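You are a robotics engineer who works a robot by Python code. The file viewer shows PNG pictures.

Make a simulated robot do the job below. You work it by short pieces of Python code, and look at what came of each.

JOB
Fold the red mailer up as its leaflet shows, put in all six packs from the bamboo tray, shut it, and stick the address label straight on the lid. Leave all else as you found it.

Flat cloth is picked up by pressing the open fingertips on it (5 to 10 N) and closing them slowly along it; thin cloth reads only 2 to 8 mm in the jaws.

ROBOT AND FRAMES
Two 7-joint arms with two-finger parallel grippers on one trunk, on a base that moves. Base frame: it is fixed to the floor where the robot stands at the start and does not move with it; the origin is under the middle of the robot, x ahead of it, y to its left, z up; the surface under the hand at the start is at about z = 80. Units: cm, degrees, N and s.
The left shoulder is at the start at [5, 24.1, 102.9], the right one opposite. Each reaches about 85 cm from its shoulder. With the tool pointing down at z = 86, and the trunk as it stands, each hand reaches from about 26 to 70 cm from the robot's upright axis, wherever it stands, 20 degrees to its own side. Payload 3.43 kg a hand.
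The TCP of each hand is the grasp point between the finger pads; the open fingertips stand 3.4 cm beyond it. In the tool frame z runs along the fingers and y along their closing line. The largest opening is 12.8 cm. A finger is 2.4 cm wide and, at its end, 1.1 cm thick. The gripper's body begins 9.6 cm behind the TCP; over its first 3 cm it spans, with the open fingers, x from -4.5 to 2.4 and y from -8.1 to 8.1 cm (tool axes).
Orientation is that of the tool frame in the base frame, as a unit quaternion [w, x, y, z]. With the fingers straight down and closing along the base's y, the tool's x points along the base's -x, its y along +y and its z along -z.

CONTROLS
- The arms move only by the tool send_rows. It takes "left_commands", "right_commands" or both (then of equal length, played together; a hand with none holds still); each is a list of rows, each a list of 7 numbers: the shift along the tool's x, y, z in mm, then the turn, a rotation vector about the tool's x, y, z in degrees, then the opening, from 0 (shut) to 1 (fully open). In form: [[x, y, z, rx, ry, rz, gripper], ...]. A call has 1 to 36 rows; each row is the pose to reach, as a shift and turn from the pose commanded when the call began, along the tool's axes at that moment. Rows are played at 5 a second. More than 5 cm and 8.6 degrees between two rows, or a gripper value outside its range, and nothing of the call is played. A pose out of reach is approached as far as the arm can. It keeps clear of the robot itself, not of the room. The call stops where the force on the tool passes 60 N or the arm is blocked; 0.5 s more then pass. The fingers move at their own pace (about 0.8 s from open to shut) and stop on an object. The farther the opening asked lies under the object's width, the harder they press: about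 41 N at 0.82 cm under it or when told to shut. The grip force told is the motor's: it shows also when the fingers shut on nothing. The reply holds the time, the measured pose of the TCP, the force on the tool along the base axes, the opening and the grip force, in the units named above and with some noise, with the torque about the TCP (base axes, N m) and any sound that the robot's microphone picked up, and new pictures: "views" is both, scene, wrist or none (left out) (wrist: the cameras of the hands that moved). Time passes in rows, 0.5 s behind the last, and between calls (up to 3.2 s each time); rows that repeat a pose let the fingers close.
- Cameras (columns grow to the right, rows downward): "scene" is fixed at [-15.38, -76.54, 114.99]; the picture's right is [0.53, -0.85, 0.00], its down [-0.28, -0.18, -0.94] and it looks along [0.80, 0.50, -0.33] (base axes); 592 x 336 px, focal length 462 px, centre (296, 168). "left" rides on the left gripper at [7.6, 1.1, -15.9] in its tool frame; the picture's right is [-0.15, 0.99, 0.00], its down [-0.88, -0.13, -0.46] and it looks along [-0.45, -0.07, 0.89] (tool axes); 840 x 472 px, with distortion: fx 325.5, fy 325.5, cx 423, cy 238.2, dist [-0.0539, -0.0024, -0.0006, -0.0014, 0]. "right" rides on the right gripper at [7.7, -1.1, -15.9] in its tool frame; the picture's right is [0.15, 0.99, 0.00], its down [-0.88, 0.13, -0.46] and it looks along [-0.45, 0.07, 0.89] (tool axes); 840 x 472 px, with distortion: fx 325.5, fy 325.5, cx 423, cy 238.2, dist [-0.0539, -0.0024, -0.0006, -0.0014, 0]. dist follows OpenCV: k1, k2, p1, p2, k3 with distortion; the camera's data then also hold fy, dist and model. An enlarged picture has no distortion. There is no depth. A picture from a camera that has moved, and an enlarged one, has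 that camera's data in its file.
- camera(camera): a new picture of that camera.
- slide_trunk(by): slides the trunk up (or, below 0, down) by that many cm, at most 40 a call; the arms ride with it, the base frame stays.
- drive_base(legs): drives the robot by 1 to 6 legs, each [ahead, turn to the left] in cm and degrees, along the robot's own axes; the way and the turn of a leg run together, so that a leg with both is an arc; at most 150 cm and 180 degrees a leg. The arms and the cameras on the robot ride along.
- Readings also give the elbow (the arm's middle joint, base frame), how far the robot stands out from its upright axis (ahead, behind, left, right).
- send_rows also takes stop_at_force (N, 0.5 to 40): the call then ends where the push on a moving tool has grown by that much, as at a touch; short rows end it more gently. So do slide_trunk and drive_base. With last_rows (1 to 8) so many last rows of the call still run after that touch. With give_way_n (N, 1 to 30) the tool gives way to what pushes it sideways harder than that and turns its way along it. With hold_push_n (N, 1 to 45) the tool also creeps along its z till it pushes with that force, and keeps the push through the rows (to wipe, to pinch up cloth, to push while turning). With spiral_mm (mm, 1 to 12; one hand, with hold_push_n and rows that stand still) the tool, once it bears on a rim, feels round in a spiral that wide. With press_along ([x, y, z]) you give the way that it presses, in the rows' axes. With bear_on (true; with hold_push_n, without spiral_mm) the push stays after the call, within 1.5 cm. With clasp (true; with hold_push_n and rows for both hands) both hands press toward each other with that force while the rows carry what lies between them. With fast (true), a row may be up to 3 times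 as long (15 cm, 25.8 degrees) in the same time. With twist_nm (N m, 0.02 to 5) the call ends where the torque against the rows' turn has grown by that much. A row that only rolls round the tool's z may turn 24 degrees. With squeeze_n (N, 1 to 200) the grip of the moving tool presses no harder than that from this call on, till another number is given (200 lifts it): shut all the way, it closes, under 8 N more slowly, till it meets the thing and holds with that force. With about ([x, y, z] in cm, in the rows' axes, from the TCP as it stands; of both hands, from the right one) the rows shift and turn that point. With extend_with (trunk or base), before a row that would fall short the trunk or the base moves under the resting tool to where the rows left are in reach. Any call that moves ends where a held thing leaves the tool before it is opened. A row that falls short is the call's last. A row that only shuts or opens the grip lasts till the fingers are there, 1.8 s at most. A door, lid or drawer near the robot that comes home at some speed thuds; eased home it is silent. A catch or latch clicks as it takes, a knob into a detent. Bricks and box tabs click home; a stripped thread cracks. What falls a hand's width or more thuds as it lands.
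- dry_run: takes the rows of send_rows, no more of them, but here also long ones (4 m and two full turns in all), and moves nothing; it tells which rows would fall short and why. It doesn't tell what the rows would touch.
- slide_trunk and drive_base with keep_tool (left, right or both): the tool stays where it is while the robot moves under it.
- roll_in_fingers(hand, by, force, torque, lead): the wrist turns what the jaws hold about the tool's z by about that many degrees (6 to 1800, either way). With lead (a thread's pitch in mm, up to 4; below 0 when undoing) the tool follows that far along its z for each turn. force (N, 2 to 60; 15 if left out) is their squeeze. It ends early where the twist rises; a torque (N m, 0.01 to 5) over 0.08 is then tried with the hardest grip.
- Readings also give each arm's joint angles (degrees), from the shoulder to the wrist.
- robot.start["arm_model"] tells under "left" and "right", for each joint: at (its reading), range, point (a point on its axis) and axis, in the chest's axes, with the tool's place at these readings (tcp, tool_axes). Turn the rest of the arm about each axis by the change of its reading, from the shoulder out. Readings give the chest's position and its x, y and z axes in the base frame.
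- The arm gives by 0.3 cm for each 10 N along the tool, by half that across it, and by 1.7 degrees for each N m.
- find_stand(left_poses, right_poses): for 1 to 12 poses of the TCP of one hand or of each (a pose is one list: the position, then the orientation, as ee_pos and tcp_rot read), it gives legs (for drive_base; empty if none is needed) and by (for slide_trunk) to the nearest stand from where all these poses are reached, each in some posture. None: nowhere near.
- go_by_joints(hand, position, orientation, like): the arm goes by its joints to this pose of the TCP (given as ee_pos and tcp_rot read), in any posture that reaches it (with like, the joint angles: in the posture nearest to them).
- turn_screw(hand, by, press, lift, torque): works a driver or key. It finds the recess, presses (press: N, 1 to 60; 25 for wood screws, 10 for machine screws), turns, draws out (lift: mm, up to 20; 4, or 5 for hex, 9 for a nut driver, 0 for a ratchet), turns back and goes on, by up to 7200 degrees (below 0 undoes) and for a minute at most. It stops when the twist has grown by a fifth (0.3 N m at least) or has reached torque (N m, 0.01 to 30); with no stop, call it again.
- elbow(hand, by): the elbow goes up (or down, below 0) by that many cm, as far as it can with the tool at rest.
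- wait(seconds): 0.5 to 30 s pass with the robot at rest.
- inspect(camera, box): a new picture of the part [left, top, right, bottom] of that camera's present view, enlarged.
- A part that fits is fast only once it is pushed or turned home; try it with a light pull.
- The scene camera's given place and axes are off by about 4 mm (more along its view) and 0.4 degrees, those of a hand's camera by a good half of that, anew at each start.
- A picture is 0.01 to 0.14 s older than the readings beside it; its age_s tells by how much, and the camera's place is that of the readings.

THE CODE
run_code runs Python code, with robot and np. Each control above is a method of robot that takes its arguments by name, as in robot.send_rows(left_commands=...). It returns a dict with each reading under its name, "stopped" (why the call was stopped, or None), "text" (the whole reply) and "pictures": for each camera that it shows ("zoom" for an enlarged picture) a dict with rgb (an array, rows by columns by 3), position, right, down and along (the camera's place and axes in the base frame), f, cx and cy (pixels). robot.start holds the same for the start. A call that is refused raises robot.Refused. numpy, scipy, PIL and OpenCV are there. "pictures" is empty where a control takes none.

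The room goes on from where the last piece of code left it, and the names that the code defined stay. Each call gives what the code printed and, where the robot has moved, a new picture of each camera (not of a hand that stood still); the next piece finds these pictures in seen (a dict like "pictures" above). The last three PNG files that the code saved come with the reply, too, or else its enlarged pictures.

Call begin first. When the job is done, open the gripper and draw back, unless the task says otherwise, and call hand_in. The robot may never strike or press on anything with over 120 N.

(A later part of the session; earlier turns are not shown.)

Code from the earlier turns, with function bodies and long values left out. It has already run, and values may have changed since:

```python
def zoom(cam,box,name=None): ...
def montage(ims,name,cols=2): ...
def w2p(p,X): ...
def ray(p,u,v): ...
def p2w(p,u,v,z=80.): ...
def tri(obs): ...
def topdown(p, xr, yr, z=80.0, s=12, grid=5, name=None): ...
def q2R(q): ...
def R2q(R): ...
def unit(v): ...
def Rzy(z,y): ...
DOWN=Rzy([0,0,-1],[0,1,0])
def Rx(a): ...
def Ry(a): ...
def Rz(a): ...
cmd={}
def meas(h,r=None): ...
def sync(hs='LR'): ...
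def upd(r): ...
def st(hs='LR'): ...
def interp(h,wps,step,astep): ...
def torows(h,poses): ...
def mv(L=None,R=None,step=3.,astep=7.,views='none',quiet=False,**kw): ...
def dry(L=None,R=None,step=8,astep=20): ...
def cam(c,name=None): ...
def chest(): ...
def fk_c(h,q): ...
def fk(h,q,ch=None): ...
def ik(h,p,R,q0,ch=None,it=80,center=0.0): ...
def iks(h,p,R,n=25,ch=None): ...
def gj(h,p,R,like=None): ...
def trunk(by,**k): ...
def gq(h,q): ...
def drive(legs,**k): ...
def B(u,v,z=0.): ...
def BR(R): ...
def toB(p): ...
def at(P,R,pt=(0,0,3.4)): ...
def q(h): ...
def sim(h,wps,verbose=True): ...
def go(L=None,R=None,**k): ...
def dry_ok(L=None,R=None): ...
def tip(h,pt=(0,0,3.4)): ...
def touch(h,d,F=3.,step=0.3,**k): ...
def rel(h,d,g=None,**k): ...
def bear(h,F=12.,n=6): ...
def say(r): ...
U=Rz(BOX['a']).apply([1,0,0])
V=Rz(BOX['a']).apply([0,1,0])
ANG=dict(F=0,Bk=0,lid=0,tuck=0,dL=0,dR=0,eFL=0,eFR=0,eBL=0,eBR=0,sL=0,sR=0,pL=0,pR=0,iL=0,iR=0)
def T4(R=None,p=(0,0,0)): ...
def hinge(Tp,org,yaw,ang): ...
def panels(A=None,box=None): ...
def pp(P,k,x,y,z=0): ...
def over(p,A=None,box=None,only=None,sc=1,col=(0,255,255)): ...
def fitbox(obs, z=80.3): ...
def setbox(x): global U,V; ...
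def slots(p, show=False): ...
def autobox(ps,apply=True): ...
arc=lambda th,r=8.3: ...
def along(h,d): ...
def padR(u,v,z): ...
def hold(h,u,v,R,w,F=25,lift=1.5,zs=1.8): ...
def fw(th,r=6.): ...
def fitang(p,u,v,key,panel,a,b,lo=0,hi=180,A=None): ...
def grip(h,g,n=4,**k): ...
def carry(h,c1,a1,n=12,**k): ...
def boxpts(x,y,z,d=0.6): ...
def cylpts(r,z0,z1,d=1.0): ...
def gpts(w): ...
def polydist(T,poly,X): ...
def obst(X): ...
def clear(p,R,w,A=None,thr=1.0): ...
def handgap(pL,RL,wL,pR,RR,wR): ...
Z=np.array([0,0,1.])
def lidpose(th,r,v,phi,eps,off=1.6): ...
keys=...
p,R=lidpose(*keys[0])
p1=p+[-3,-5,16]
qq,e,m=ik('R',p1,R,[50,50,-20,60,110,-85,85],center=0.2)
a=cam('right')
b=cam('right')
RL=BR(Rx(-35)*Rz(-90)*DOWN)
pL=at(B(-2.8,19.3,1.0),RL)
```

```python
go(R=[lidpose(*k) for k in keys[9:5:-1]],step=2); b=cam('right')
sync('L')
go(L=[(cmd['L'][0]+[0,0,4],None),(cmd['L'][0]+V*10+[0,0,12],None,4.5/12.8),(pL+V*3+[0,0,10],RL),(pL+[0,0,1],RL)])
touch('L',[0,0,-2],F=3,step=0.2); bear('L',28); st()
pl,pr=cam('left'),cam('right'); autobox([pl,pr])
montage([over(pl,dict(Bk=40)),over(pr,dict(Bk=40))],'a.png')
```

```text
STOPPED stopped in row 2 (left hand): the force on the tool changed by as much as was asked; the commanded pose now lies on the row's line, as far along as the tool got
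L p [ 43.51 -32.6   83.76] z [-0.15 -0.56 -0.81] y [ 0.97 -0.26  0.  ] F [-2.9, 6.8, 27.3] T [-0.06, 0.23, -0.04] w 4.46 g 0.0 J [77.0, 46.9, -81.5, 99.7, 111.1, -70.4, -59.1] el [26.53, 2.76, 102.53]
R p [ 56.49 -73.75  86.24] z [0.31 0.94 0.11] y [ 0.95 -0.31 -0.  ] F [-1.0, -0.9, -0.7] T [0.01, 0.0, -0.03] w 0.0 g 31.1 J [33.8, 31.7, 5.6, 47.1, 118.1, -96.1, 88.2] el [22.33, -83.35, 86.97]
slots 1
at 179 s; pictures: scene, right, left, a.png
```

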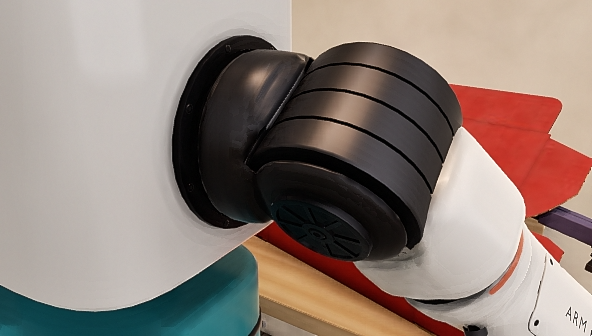

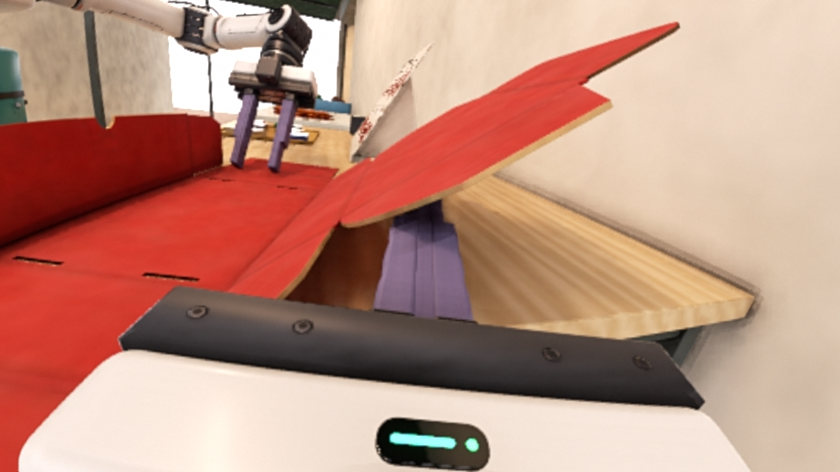

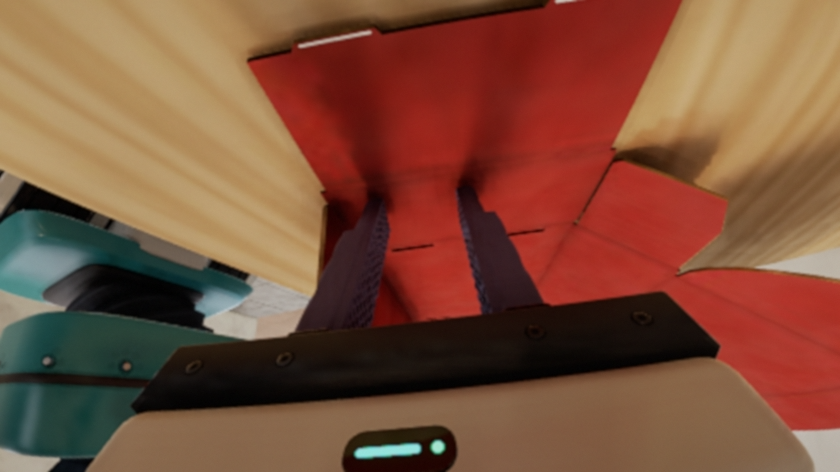

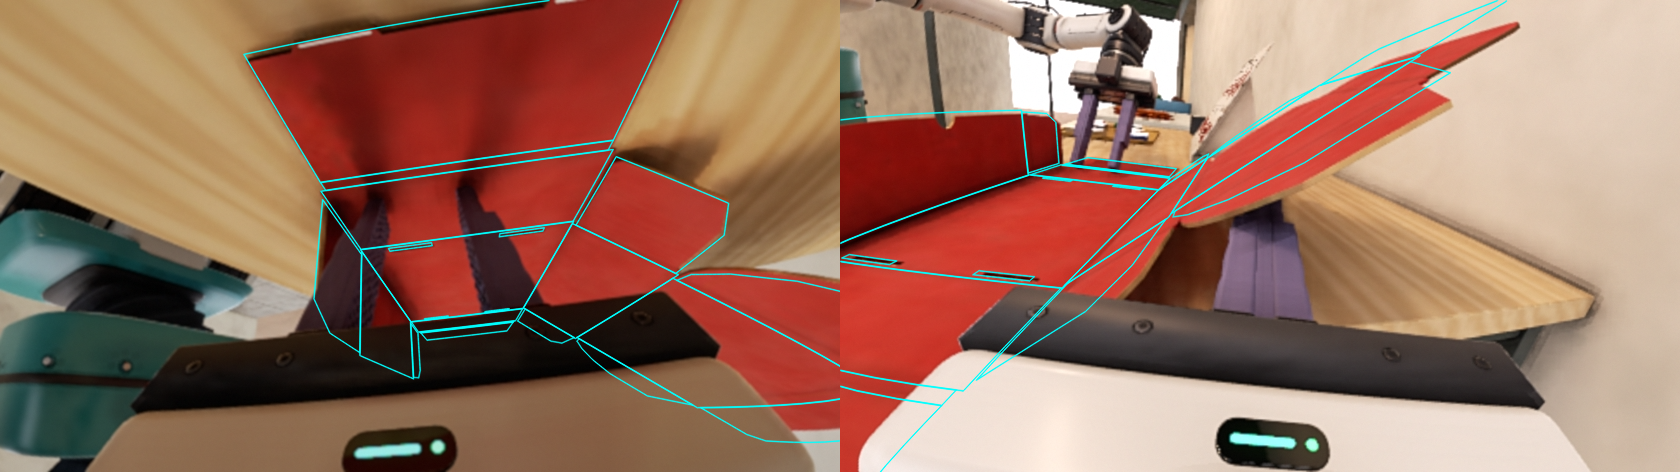

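```python
keys2=[(45,12,-11,-2,0.05),(60,10.5,-10.5,-10,0.06),(75,9,-10.5,-16,0.08),(90,7.5,-10.5,-20,0.08),(105,7,-10.5,-20,0.1),(120,7,-10.5,-18,0.14),(130,7,-10.5,-15,0.17),(138,7,-10.5,-15,0.2)]
qq=q('R')
for k in keys2:
    p,R=lidpose(*k); qq,e,m=ik('R',p,R,qq,center=0.2); print(k,p,np.round(qq),round(e,2),round(m),fk('R',qq)[2][3],'|',clear(p,R,0,dict(Bk=k[0],lid=8),thr=1.5))
print(pp(panels(dict(Bk=138,lid=12)),'tuck',7.6,10),pp(panels(dict(Bk=138,lid=12)),'tuck',7.6,-10))
dry(R=[lidpose(*k) for k in keys2]);
```

```text
(45, 12, -11, -2, 0.05) [ 54.77 -72.62  87.62] [ 35.  36.  -1.  52. 120. -98.  92.] 0.0 17 [ 22.06 -84.82  88.17] | f+/lid:1.1 f+/dR:1.1 f-/lid:0.2 f-/dR:0.0
(60, 10.5, -10.5, -10, 0.06) [ 52.29 -71.39  89.  ] [ 33.  42.  -8.  63. 123. -96.  97.] 0.0 19 [ 20.41 -87.32  89.33] | f+/lid:1.1 f+/dR:1.3 f-/Bk:1.2 f-/eBR:1.2 f-/lid:0.1 f-/dR:0.0
(75, 9, -10.5, -16, 0.08) [ 49.67 -70.61  89.41] [ 28.  48.  -9.  75. 123. -91. 102.] 0.0 24 [ 17.78 -89.73  90.26] | f+/Bk:1.5 f+/lid:1.2 f+/dR:1.4 f-/Bk:0.4 f-/eBR:0.4 f-/lid:0.1 f-/dR:0.0
(90, 7.5, -10.5, -20, 0.08) [ 47.27 -69.89  88.96] [ 19.  53.  -4.  89. 121. -84. 108.] 0.0 31 [ 14.04 -91.51  90.47] | f+/Bk:1.3 f+/lid:1.3 f+/dR:1.5 f-/Bk:0.2 f-/eBR:0.0 f-/lid:0.2 f-/dR:0.0
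(105, 7, -10.5, -20, 0.1) [ 45.23 -69.34  88.68] [  8.  53.   4.  99. 119. -78. 113.] 0.0 37 [ 10.57 -91.94  89.78] | f+/Bk:1.0 f+/eBR:1.2 f-/Bk:0.0 f-/eBR:0.0 f-/lid:0.5 f-/dR:0.0
(120, 7, -10.5, -18, 0.14) [ 43.31 -68.85  88.3 ] [ -1.  52.  11. 105. 118. -75. 114.] 0.0 39 [  7.74 -91.52  88.69] | f+/Bk:0.7 f+/eBR:1.0 f-/Bk:0.0 f-/eBR:0.0 f-/lid:0.6 f-/dR:0.2
(130, 7, -10.5, -15, 0.17) [ 42.17 -68.59  87.72] [ -5.  49.  14. 106. 118. -76. 113.] 0.0 38 [  6.39 -90.7   87.58] | f+/Bk:0.6 f+/eBR:0.9 f-/Bk:0.0 f-/eBR:0.0 f-/lid:0.7 f-/dR:0.4
(138, 7, -10.5, -15, 0.2) [ 41.27 -68.33  87.25] [ -8.  48.  16. 109. 116. -74. 114.] 0.0 35 [  5.03 -90.57  87.43] | f+/Bk:0.4 f+/eBR:0.9 f-/Bk:0.0 f-/eBR:0.2 f-/lid:0.7 f-/dR:0.4
[ 25.1  -39.47  98.1 ] [ 19.95 -58.79  98.1 ]
dry 8 every row is in reach
at 179 s; pictures: scene
```

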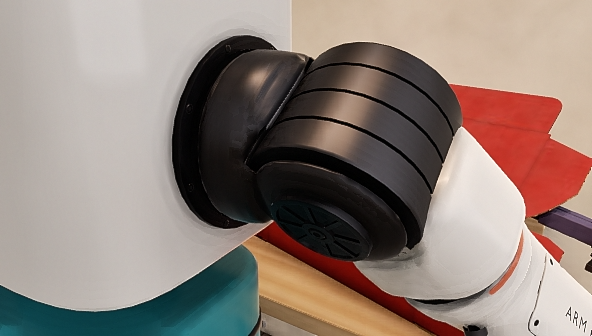

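```python
go(R=[lidpose(*k) for k in keys2[:5]],step=1.2); st()
pl,pr=cam('left'),cam('right'); autobox([pl,pr],False)
montage([over(pl,dict(Bk=105)),over(pr,dict(Bk=105))],'a.png')
```

```text
L p [ 43.51 -32.61  83.76] z [-0.15 -0.56 -0.81] y [ 0.97 -0.26  0.  ] F [-3.5, 4.8, 26.4] T [-0.07, 0.21, -0.02] w 4.46 g 0.0 J [77.0, 46.8, -81.4, 99.7, 111.1, -70.5, -59.1] el [26.53, 2.76, 102.53]
R p [ 45.29 -69.57  88.79] z [ 0.24  0.91 -0.35] y [ 0.97 -0.25  0.01] F [3.3, -0.7, 2.9] T [0.06, -0.06, -0.06] w 0.0 g 31.0 J [9.6, 44.1, 11.3, 98.3, 110.4, -86.9, 116.2] el [11.78, -88.97, 86.07]
slots 1
at 182 s; pictures: scene, right, a.png
```

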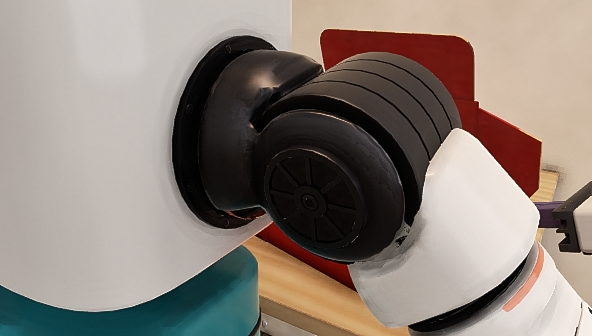

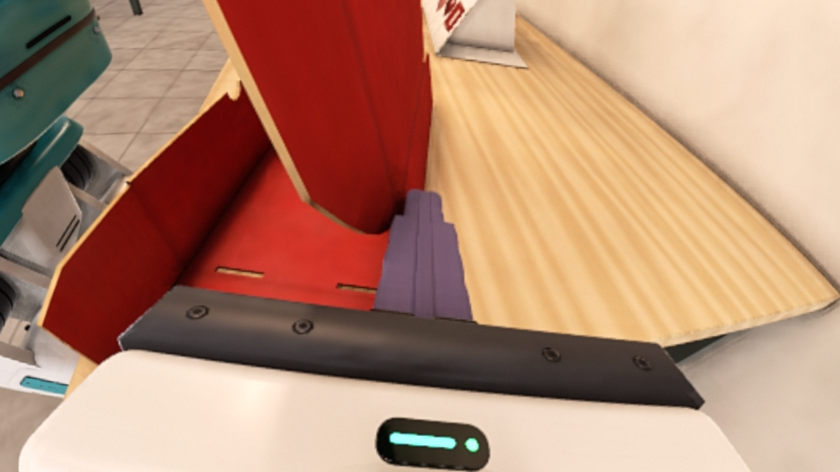

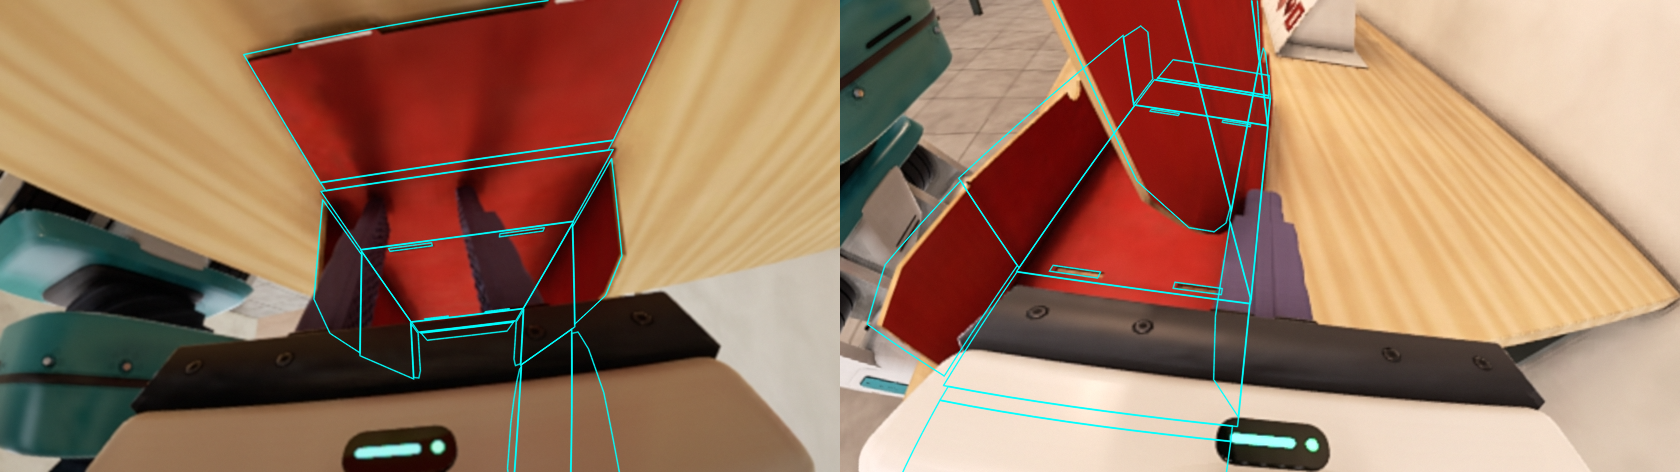

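```python
go(R=[lidpose(*k) for k in keys2[5:7]]+[lidpose(135,7,-10.5,-15,0.2)]+[(None,)]*3,step=1.0); st('R')
a=cam('left'); a2=cam('right')
go(R=[lidpose(*k) for k in keys2[6:2:-1]]+[lidpose(70,7.5,-10.5,-18,0.08)],step=1.2)
pl,pr=cam('left'),cam('right'); autobox([pl,pr],False)
montage([over(a,dict(Bk=135)),over(a2,dict(Bk=135)),over(pl,dict(Bk=90)),over(pr,dict(Bk=90))],'a.png')
```

```text
R p [ 41.61 -68.82  87.56] z [ 0.29  0.9  -0.31] y [ 0.95 -0.31  0.01] F [2.3, -3.1, 0.3] T [-0.05, -0.08, -0.09] w 0.0 g 30.8 J [-3.2, 41.1, 19.4, 107.6, 110.4, -83.1, 116.6] el [6.83, -87.94, 84.7]
slots 1
at 187 s; pictures: scene, right, a.png
```

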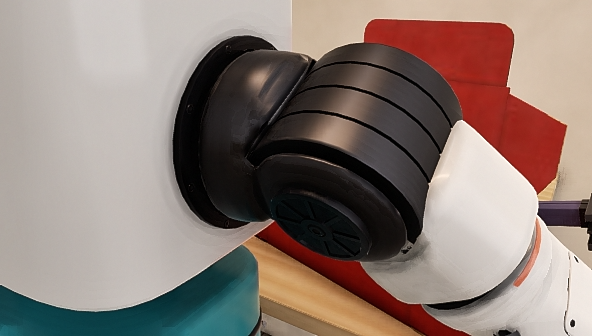

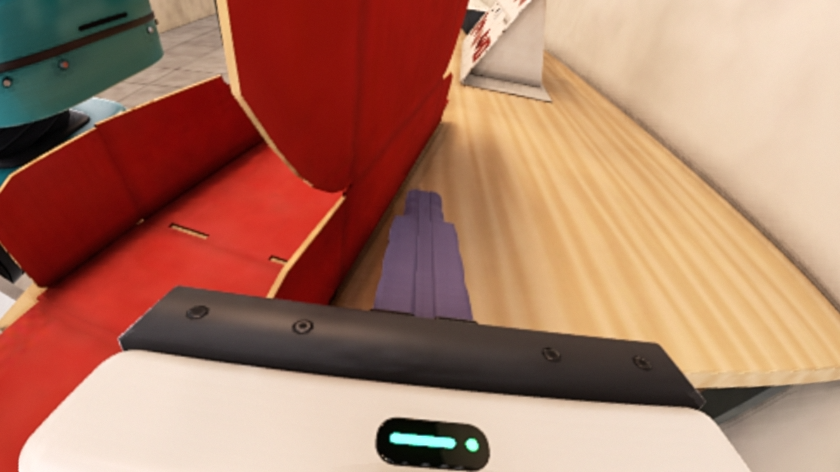

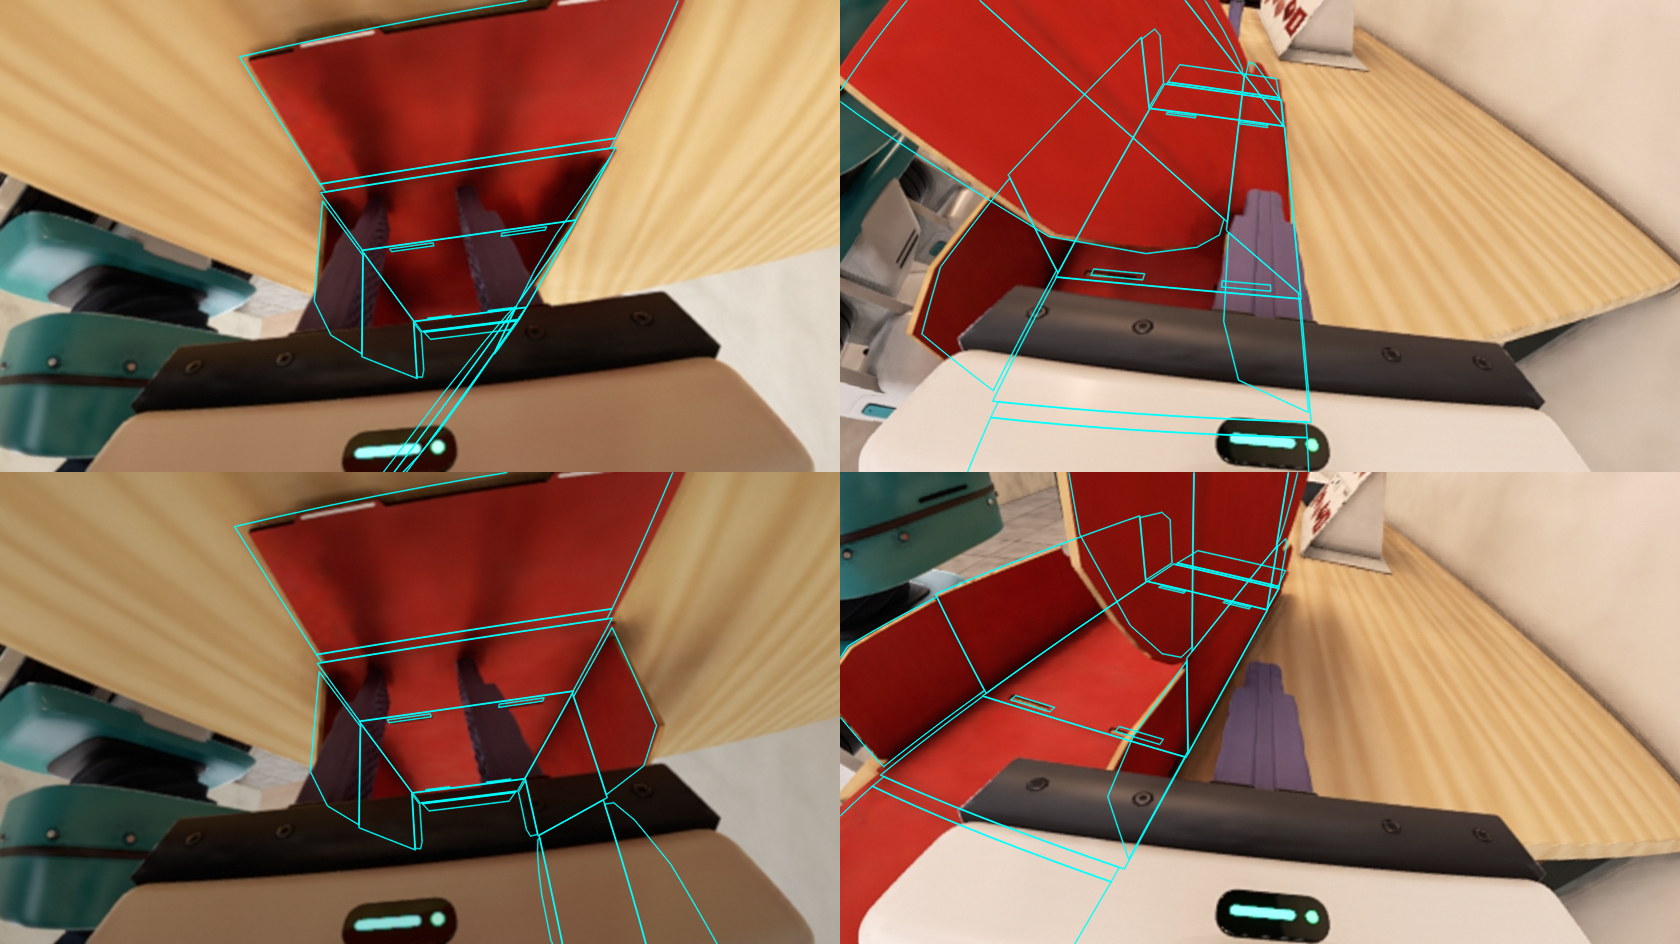

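```python
ANG.update(Bk=89,dR=15)
setbox([40.5,-53.96,-15.2])
def pushpose(key,A,xy,R,w=0.,side=-1,gap=0.,fing=0):
    # fingertip end face against a panel; side -1: outer face, +1: inner face
    P=panels(A); T=P[key][0]; n=T[:3,2]*(-side)   # direction of push
    c=pp(P,key,xy[0],xy[1],-0.3 if side<0 else 0)
    if fing==0: ys=(-w/2-1.1,w/2+1.1); yc=0
    else: ys=(fing*w/2,fing*(w/2+1.1)); yc=np.mean(ys)
    cs=np.array([(x,y-yc,0) for x in (-1.2,1.2) for y in ys]); off=(R.apply(cs)@n).max()-0.1
    return at(c-n*(off+gap),R,(0,yc,3.4)),R
def side_tool(s,down,yaw):
    # tool comes from side s (+1 left, -1 right), points inward; yaw>0 points toward +u
    d=(-s*V*np.cos(np.radians(yaw))+U*np.sin(np.radians(yaw)))*np.cos(np.radians(down))-Z*np.sin(np.radians(down))
    return Rzy(d,np.cross(d,Z))
def check(h,items,w=0,thr=1.0,q0=None):
    qq=q(h) if q0 is None else q0
    for (p,R),A in items:
        qq,e,m=ik(h,p,R,qq,center=0.2); print(A,toB(p+R.apply([0,0,3.4])),np.round(qq),round(e,2),round(m),fk(h,qq)[2][3],'|',clear(p,R,w,A,thr))
eBR=lambda a,gap=0: pushpose('eBR',dict(eBR=a),(6,3.8),side_tool(-1,28,np.interp(a,[0,60,135],[-15,-5,10])),gap=gap)
items=[(eBR(0,1.5),dict(eBR=0))]+[(eBR(a),dict(eBR=a)) for a in (0,20,45,70,90,110,130)]
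check('R',items)
```

```text
{'eBR': 0} [ 11.64 -19.     4.05] [ 37.  61. -27.  67. 126. -98.  89.] 0.0 17 [ 17.14 -93.51  96.11] | 
{'eBR': 0} [ 10.14 -19.     4.07] [ 32.  63. -23.  71. 127. -96.  90.] 0.0 19 [ 15.52 -94.09  95.96] | f+/eBR:1.0 f-/eBR:0.0
{'eBR': 20} [  8.03 -19.13   4.11] [ 16.  64.  -9.  81. 126. -92.  94.] 0.0 23 [ 11.94 -94.74  95.07] | f+/eBR:0.8 f-/eBR:0.0
{'eBR': 45} [  5.41 -18.18   4.16] [ -1.  63.   8.  93. 124. -87. 100.] 0.0 28 [  7.9  -94.74  93.77] | f+/eBR:0.6 f-/eBR:0.0
{'eBR': 70} [  3.44 -16.05   4.19] [-12.  59.  18. 104. 120. -81. 107.] 0.0 34 [  4.88 -93.92  92.12] | f+/eBR:0.2 f-/eBR:0.0
{'eBR': 90} [  2.72 -13.78   4.2 ] [-15.  56.  21. 111. 116. -76. 114.] 0.0 33 [  3.46 -93.13  90.95] | f+/eBR:0.0 f-/eBR:0.0
{'eBR': 110} [  2.73 -11.91   4.2 ] [-17.  54.  21. 117. 112. -71. 119.] 0.0 27 [  2.72 -92.62  90.3 ] | f+/eBR:0.0 f-/eBR:0.2
{'eBR': 130} [  3.33 -10.09   4.19] [-17.  54.  19. 120. 107. -65. 125.] 0.0 24 [  2.63 -92.58  90.26] | f+/eBR:0.0 f-/eBR:0.5
at 187 s; pictures: none, as the robot has not moved
```

```python
go(R=[(at(B(13,-19,6),eBR(0)[1]),eBR(0)[1]),eBR(0,1.5)],step=2)
go(R=[eBR(a) for a in (0,20,45,70,90,110,120,130)]+[(None,)]*3,step=1.2); st('R'); a=cam('right')
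go(R=[eBR(110),eBR(90),eBR(80,2),(eBR(80,2)[0]-V*4+Z*6,None)],step=1.5)
pl,pr=cam('left'),cam('right'); autobox([pl,pr],False)
montage([over(a,dict(eBR=130)),over(pr,dict(eBR=90))],'a.png')
```

```text
R p [ 39.84 -67.64  85.77] z [ 0.36  0.81 -0.47] y [ 0.91 -0.41  0.  ] F [-0.7, -1.1, 1.3] T [-0.02, -0.04, -0.02] w 0.0 g 31.0 J [-19.0, 57.4, 18.2, 120.0, 110.2, -61.8, 123.3] el [2.75, -93.35, 91.82]
slots 1
at 196 s; pictures: scene, right, a.png
```

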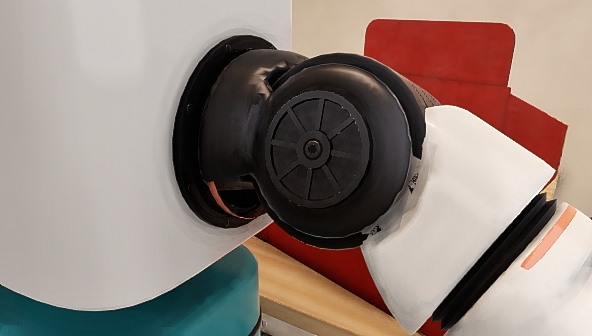

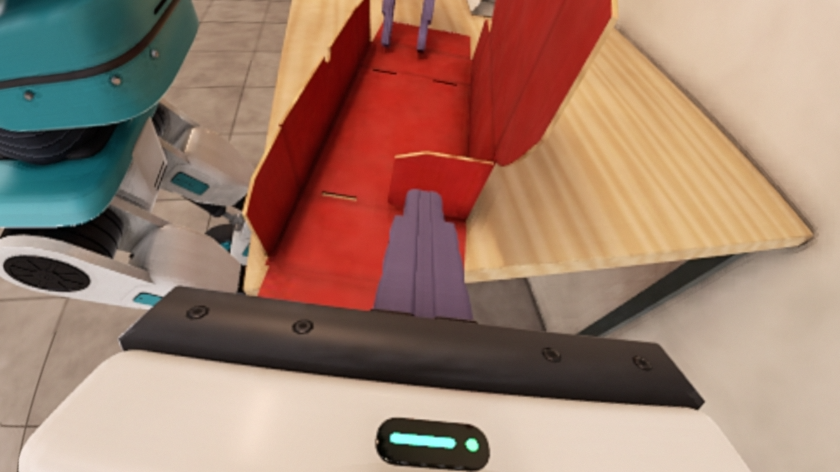

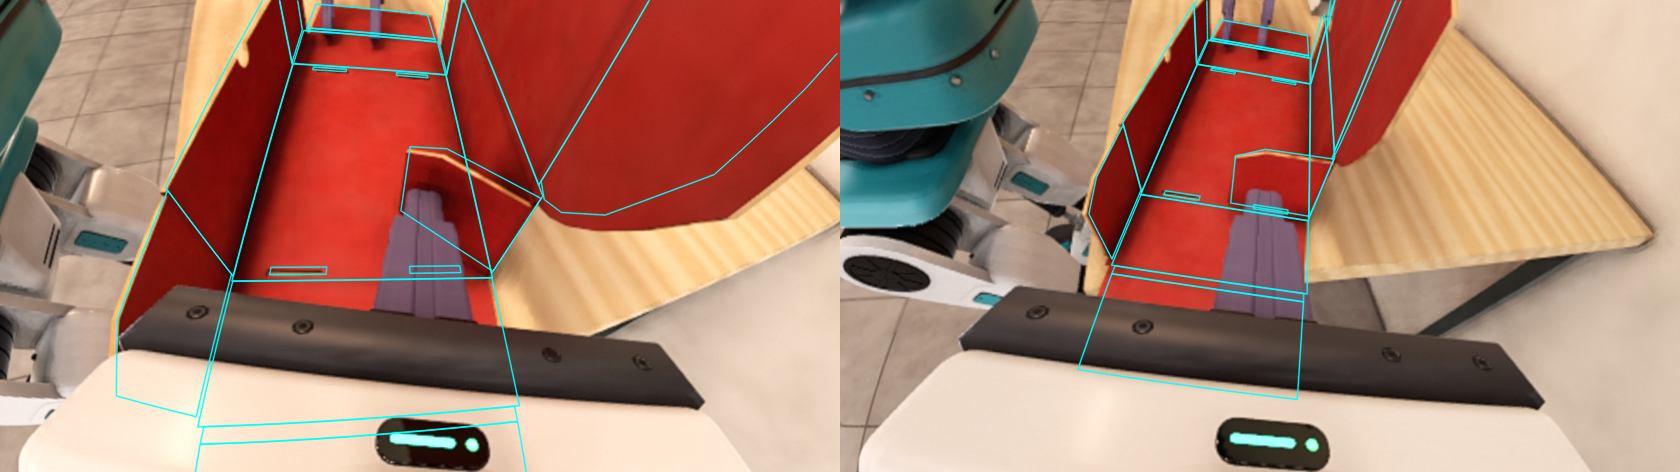

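```python
ANG.update(eBR=88,dR=8)
eFR=lambda a,gap=0: pushpose('eFR',dict(eFR=a),(6,-3.8),side_tool(-1,55,np.interp(a,[0,60,135],[12,8,0])),gap=gap)
items=[((eFR(0,1.5)[0]+Z*7,eFR(0)[1]),dict(eFR=0)),(eFR(0,1.5),dict(eFR=0))]+[(eFR(a),dict(eFR=a)) for a in (0,20,45,70,90,110,130)]
check('R',items)
dry(R=[(cmd['R'][0]+Z*5,None)]+[i[0] for i in items]);
```

```text
{'eFR': 0} [-11.71 -19.    11.05] [-42.  55.  76. 144. 118. -95. 154.] 2.76 0 [ -4.64 -93.59  95.19] | 
{'eFR': 0} [-11.71 -19.     4.05] [-44.  42.  61. 144. 101. -94. 143.] 3.61 0 [ -8.31 -89.39  91.17] | 
{'eFR': 0} [-10.21 -19.     4.07] [-42.  46.  58. 144. 100. -92. 144.] 2.18 0 [ -6.8  -90.6   91.65] | f+/eFR:0.0 f-/eFR:1.0
{'eFR': 20} [ -8.22 -19.21   4.11] [-39.  50.  55. 143. 100. -91. 143.] 0.0 1 [ -4.83 -92.08  92.52] | f+/eFR:0.0 f-/eFR:0.8
{'eFR': 45} [ -5.64 -18.41   4.15] [-35.  57.  48. 139. 100. -88. 143.] 0.0 5 [ -1.85 -93.92  93.98] | f+/eFR:0.0 f-/eFR:0.5
{'eFR': 70} [ -3.56 -16.38   4.19] [-29.  65.  39. 136. 100. -82. 145.] 0.0 8 [  1.48 -95.63  96.23] | f+/eFR:0.0 f-/eFR:0.1
{'eFR': 90} [ -2.72 -14.27   4.2 ] [-24.  71.  30. 134. 101. -76. 146.] 0.0 10 [  4.01 -96.76  98.74] | f+/eFR:0.0 f-/eFR:0.0
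{'eFR': 110} [ -2.56 -12.38   4.21] [-19.  78.  21. 134. 102. -70. 146.] 0.0 10 [  6.05 -97.54 101.74] | f+/eFR:0.3 f-/eFR:0.0
{'eFR': 130} [ -3.06 -10.41   4.2 ] [ -6. 100.  -2. 134. 114. -48. 141.] 0.0 10 [  8.57 -97.56 112.67] | f+/eFR:0.6 f-/eFR:0.0
dry 12 right hand would fall short: row 4, 5, 6 (row 4: joint 4 at its end (1 is at the shoulder); short by 1.7 cm and 3.0 degrees; another posture of the arm reaches the last pose; with extend_with the robot looks for a place from which the rows are in reach)
at 196 s; pictures: scene
```

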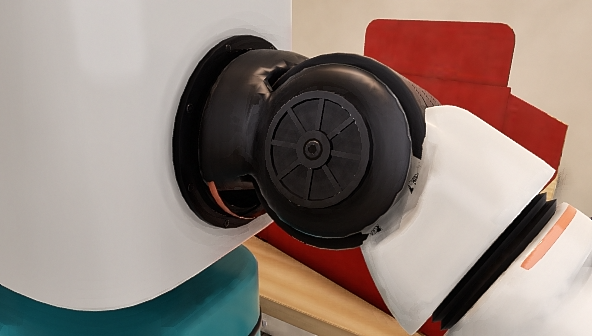

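```python
sync()
go(R=[(cmd['R'][0]+[4,-8,4],None)])
RL=BR(Rz(-90)*DOWN)
wl=[(cmd['L'][0]+Z*3+V*1,None),(cmd['L'][0]+Z*13+V*1,None),(at(B(-8.7,5,13),RL),RL,0.35)]
for w_ in interp('L',wl,3,10): 
    c=clear(w_[0],w_[1],4.5,thr=1.5)
    if c: print(toB(w_[0]),c)
go(L=wl)
pl=cam('left'); autobox([pl]); montage([over(pl)],'a.png')
```

```text
WARN off L 1.74 1.3
slots 1
at 200 s; pictures: scene, right, left, a.png
```

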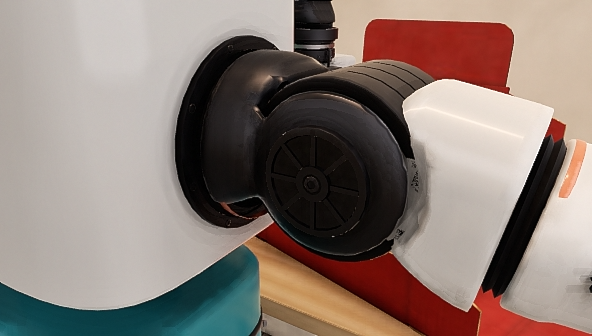

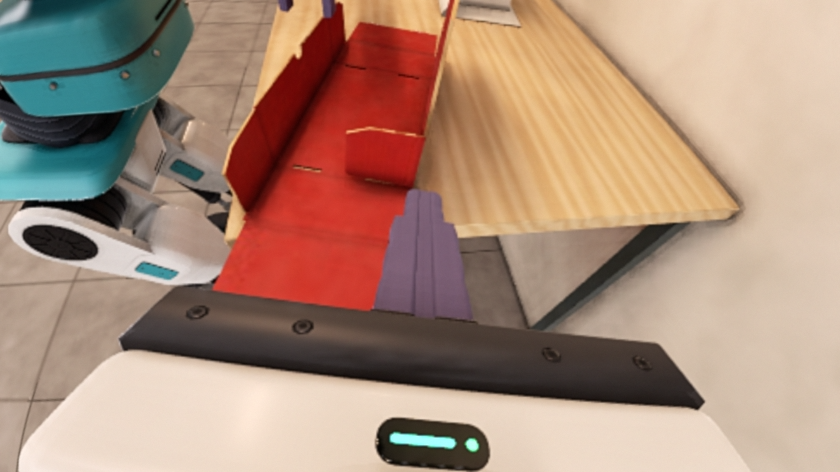

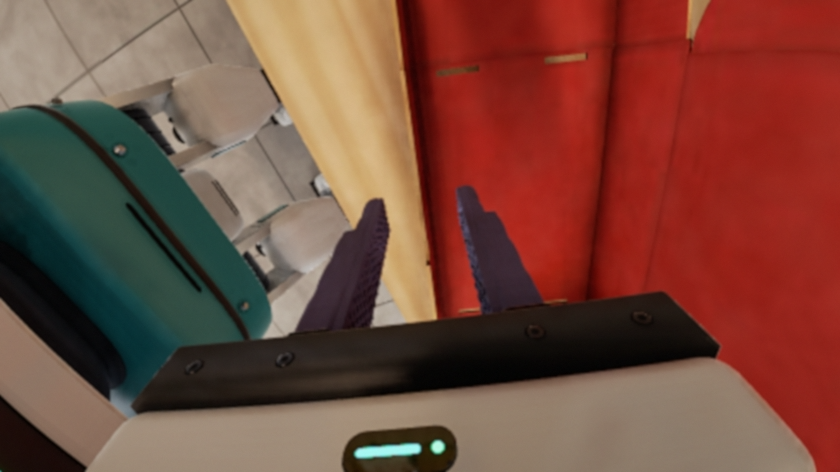

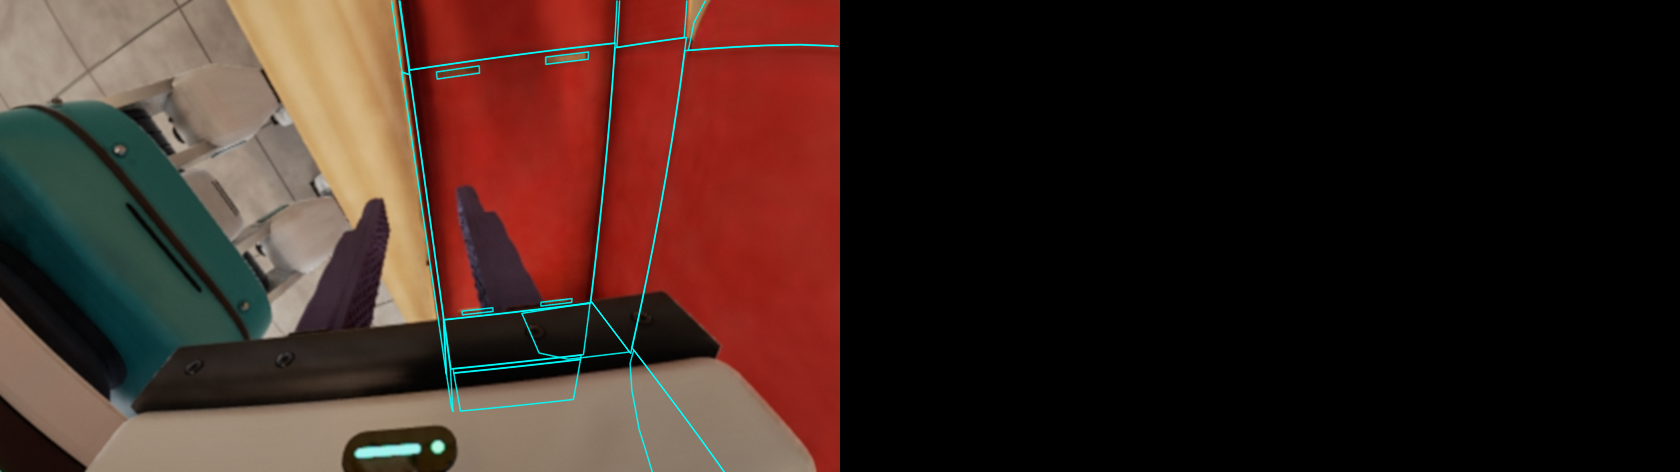

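```python
def unbear(h,dz=3.):
    sync(h); p,R,g=cmd[h]; mv(**{h:[(p+Z*dz,R,g)]},quiet=True,step=1.5); sync(h)
sync()
go(L=[(at(B(-8.8,5,3.5),RL),RL,0.35)],step=2)
grip('L',0,n=6,squeeze_n=20); st('L')
carry('L',(47,-50),0); st('L')
eFR=lambda a,gap=0: pushpose('eFR',dict(eFR=a),(6,-3.8),side_tool(-1,45,np.interp(a,[0,60,135],[12,8,0])),gap=gap)
items=[((eFR(0,1.5)[0]+Z*7,eFR(0)[1]),dict(eFR=0)),(eFR(0,1.5),dict(eFR=0))]+[(eFR(a),dict(eFR=a)) for a in (0,20,45,70,90,110,130)]
check('R',items)
pl,pr=cam('left'),cam('right'); autobox([pl,pr]); montage([over(pl),over(pr)],'a.png')
```

```text
L p [ 33.04 -47.    86.86] z [-0.   -0.01 -1.  ] y [ 0.96 -0.26 -0.  ] F [0.2, -0.2, 0.6] T [0.02, 0.04, 0.02] w 0.28 g 21.7 J [100.6, 6.1, -94.1, 106.5, 99.4, -83.9, -6.6] el [35.55, -17.4, 113.34]
L p [ 37.94 -45.13  86.89] z [-0.01 -0.   -1.  ] y [ 1.   -0.01 -0.01] F [-0.6, 0.1, 1.1] T [0.12, 0.06, -0.01] w 0.27 g 21.2 J [100.8, 9.4, -95.7, 99.5, 100.5, -84.3, -2.1] el [35.22, -15.26, 112.97]
{'eFR': 0} [-11.68 -19.    11.05] [-21.  72.  37. 122. 119. -83. 130.] 0.0 22 [  4.87 -97.    99.35] | 
{'eFR': 0} [-11.68 -19.     4.05] [-24.  66.  29. 122. 111. -79. 123.] 0.0 22 [  3.23 -95.89  96.3 ] | 
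{'eFR': 0} [-10.18 -19.     4.07] [-20.  70.  24. 119. 112. -77. 122.] 0.0 25 [  4.63 -96.44  97.57] | f+/eFR:0.0 f-/eFR:1.0
{'eFR': 20} [ -8.16 -19.18   4.11] [-11.  75.  12. 114. 116. -73. 119.] 0.0 30 [  6.86 -97.15  99.95] | f+/eFR:0.0 f-/eFR:0.8
{'eFR': 45} [ -5.57 -18.33   4.15] [ 15.  77. -14. 109. 118. -72. 117.] 0.0 35 [ 10.14 -97.07 100.84] | f+/eFR:0.0 f-/eFR:0.5
{'eFR': 70} [ -3.52 -16.26   4.19] [ 33.  72. -30. 106. 115. -74. 119.] 0.0 38 [ 13.39 -96.13  99.68] | f+/eFR:0.0 f-/eFR:0.1
{'eFR': 90} [ -2.72 -14.14   4.2 ] [ 42.  69. -39. 105. 115. -74. 120.] 0.0 39 [ 15.5  -95.48  99.59] | f+/eFR:0.0 f-/eFR:0.0
{'eFR': 110} [ -2.6  -12.27   4.21] [ 48.  67. -45. 105. 114. -73. 120.] 0.0 39 [ 16.95 -94.97  99.69] | f+/eFR:0.3 f-/eFR:0.0
{'eFR': 130} [ -3.12 -10.33   4.2 ] [ 51.  66. -50. 106. 114. -72. 121.] 0.0 38 [ 17.95 -94.58  99.8 ] | f+/eFR:0.6 f-/eFR:0.0
slots 1
at 208 s; pictures: scene, left, a.png
```

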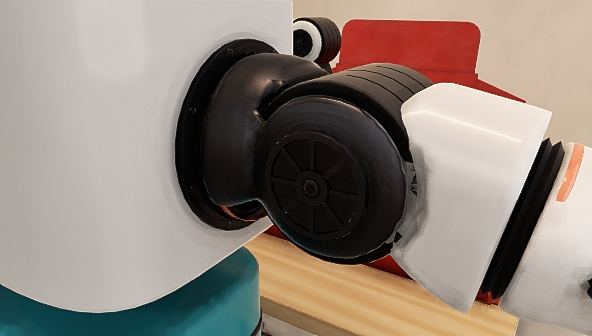

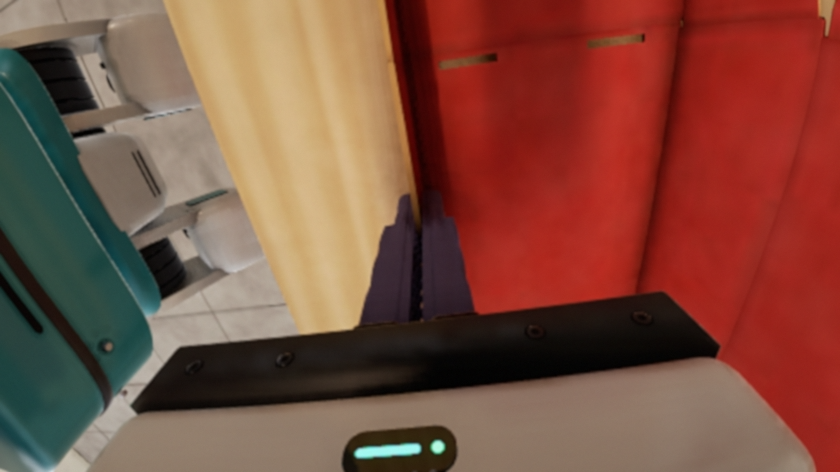

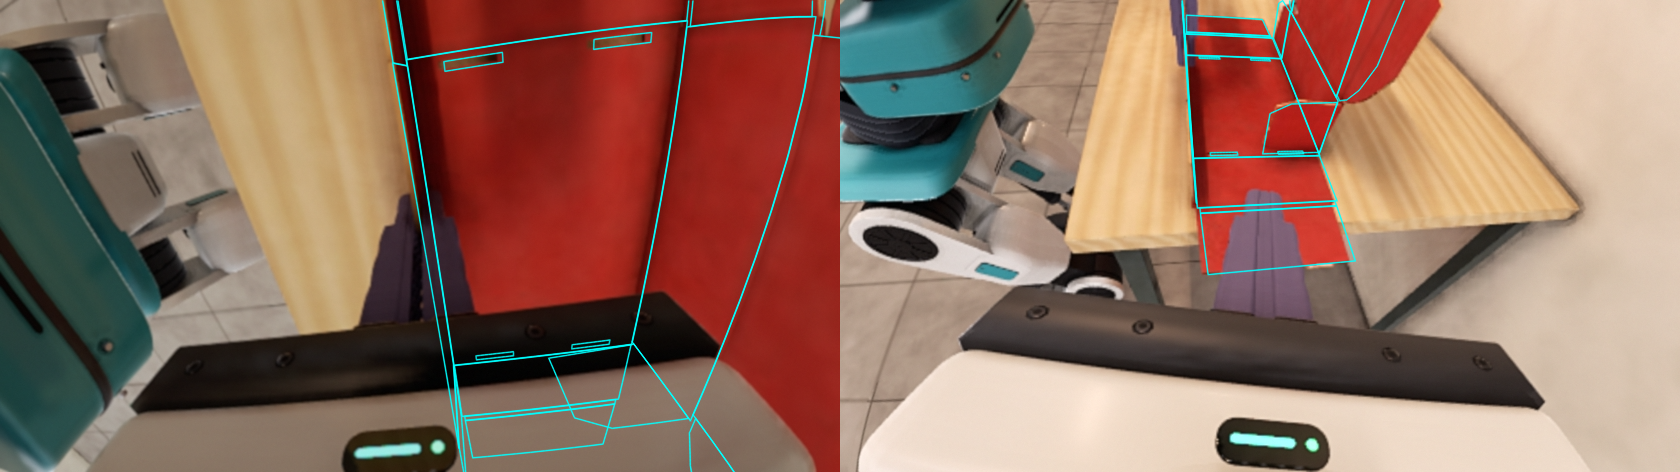

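```python
setbox([46.7,-50.05,-0.3])
grip('L',0,n=3,squeeze_n=45); st('L')
go(R=[(eFR(0,2)[0]+Z*7-V*2,eFR(0)[1]),eFR(0,2)],step=2.5)
go(R=[eFR(a) for a in (0,20,45,70,90,110,120,130)]+[(None,)]*3,step=1.2); st(); a=cam('right')
go(R=[eFR(110),eFR(90),eFR(80,2),(eFR(80,2)[0]-V*4+Z*6,None)],step=1.5)
pl,pr=cam('left'),cam('right'); autobox([pl,pr],False)
montage([over(a,dict(eFR=130)),over(pr,dict(eFR=90))],'a.png')
```

```text
L p [ 37.93 -45.13  86.89] z [-0.01 -0.   -1.  ] y [ 1.   -0.01 -0.01] F [-0.3, -1.0, 0.3] T [0.01, -0.01, -0.04] w 0.24 g 40.6 J [100.8, 9.4, -95.7, 99.6, 100.5, -84.3, -2.1] el [35.59, -15.41, 113.28]
L p [ 37.9  -45.16  86.89] z [-0. -0. -1.] y [ 1.  0. -0.] F [0.7, 1.5, 2.9] T [0.03, -0.09, 0.15] w 0.24 g 40.5 J [100.8, 9.4, -95.9, 99.9, 100.1, -84.0, -1.4] el [35.65, -15.49, 113.05]
R p [ 43.37 -62.98  86.81] z [ 0.02  0.7  -0.71] y [ 1.   -0.03  0.  ] F [0.1, -1.5, 0.3] T [-0.01, 0.02, 0.01] w 0.0 g 31.5 J [34.2, 57.4, -25.0, 107.3, 104.4, -83.5, 126.6] el [17.54, -92.47, 94.18]
slots 2
fit [ 46.57 -49.78   0.07] res [ 0.04  0.   -0.04 -0.  ]
at 218 s; pictures: scene, right, a.png
```

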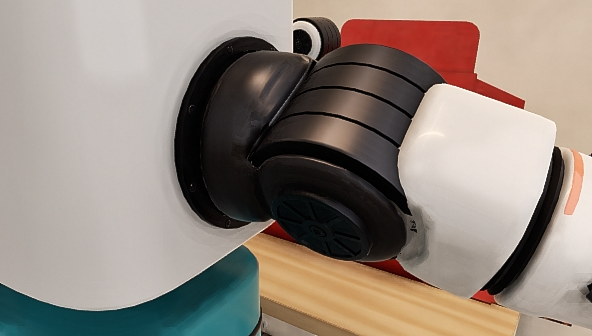

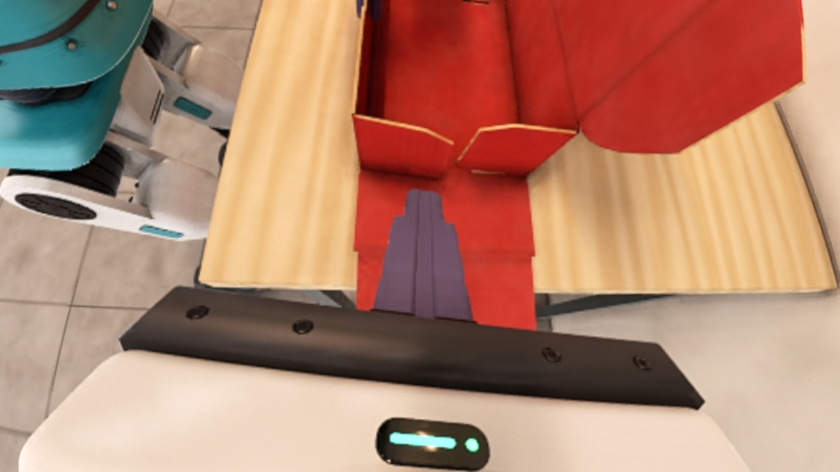

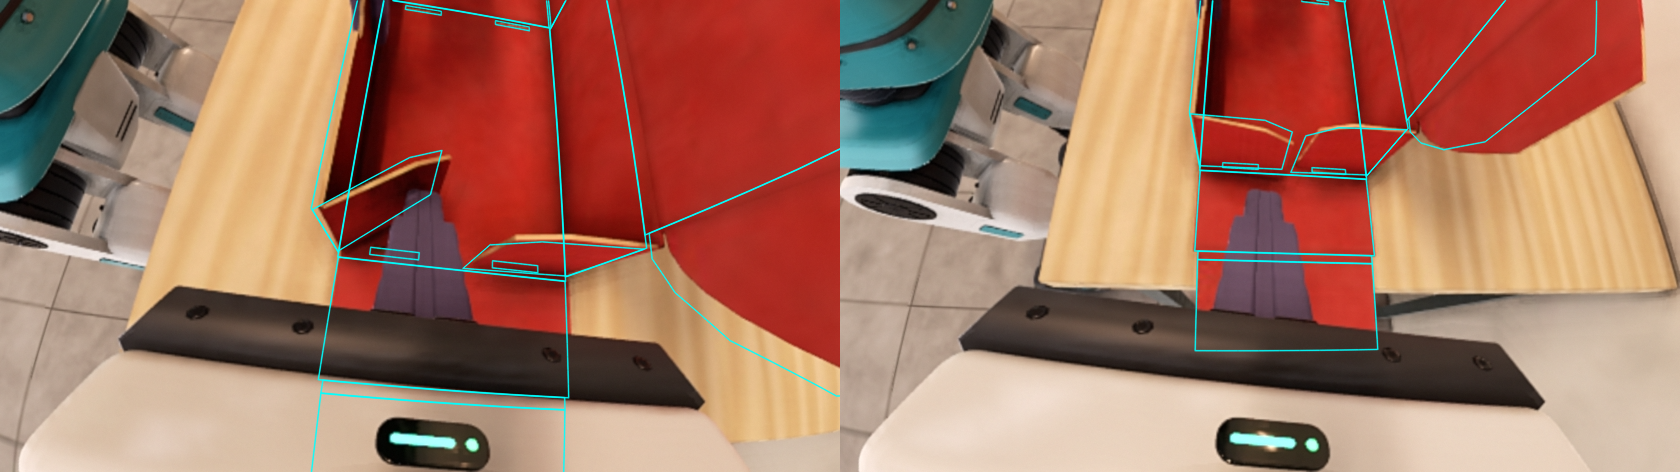

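```python
setbox([46.6,-49.8,0.0])
go(R=[eFR(80,2)]+[eFR(a) for a in (90,110,120,130,136)]+[(None,)]*3,step=1.2)
go(R=[eFR(115),eFR(90),eFR(80,2),(eFR(80,2)[0]-V*3+U*3+Z*7,side_tool(-1,60,0))],step=1.5)
pl,pr=cam('left'),cam('right'); autobox([pl,pr],False)
z=zoom('right',[300,60,620,240])
montage([over(z,dict(eFR=90,eBR=90,Bk=87))],'a.png')
```

```text
slots 2
fit [ 46.39 -49.92  -0.2 ] res [ 0.04 -0.   -0.04  0.  ]
at 225 s; pictures: scene, right, a.png
```

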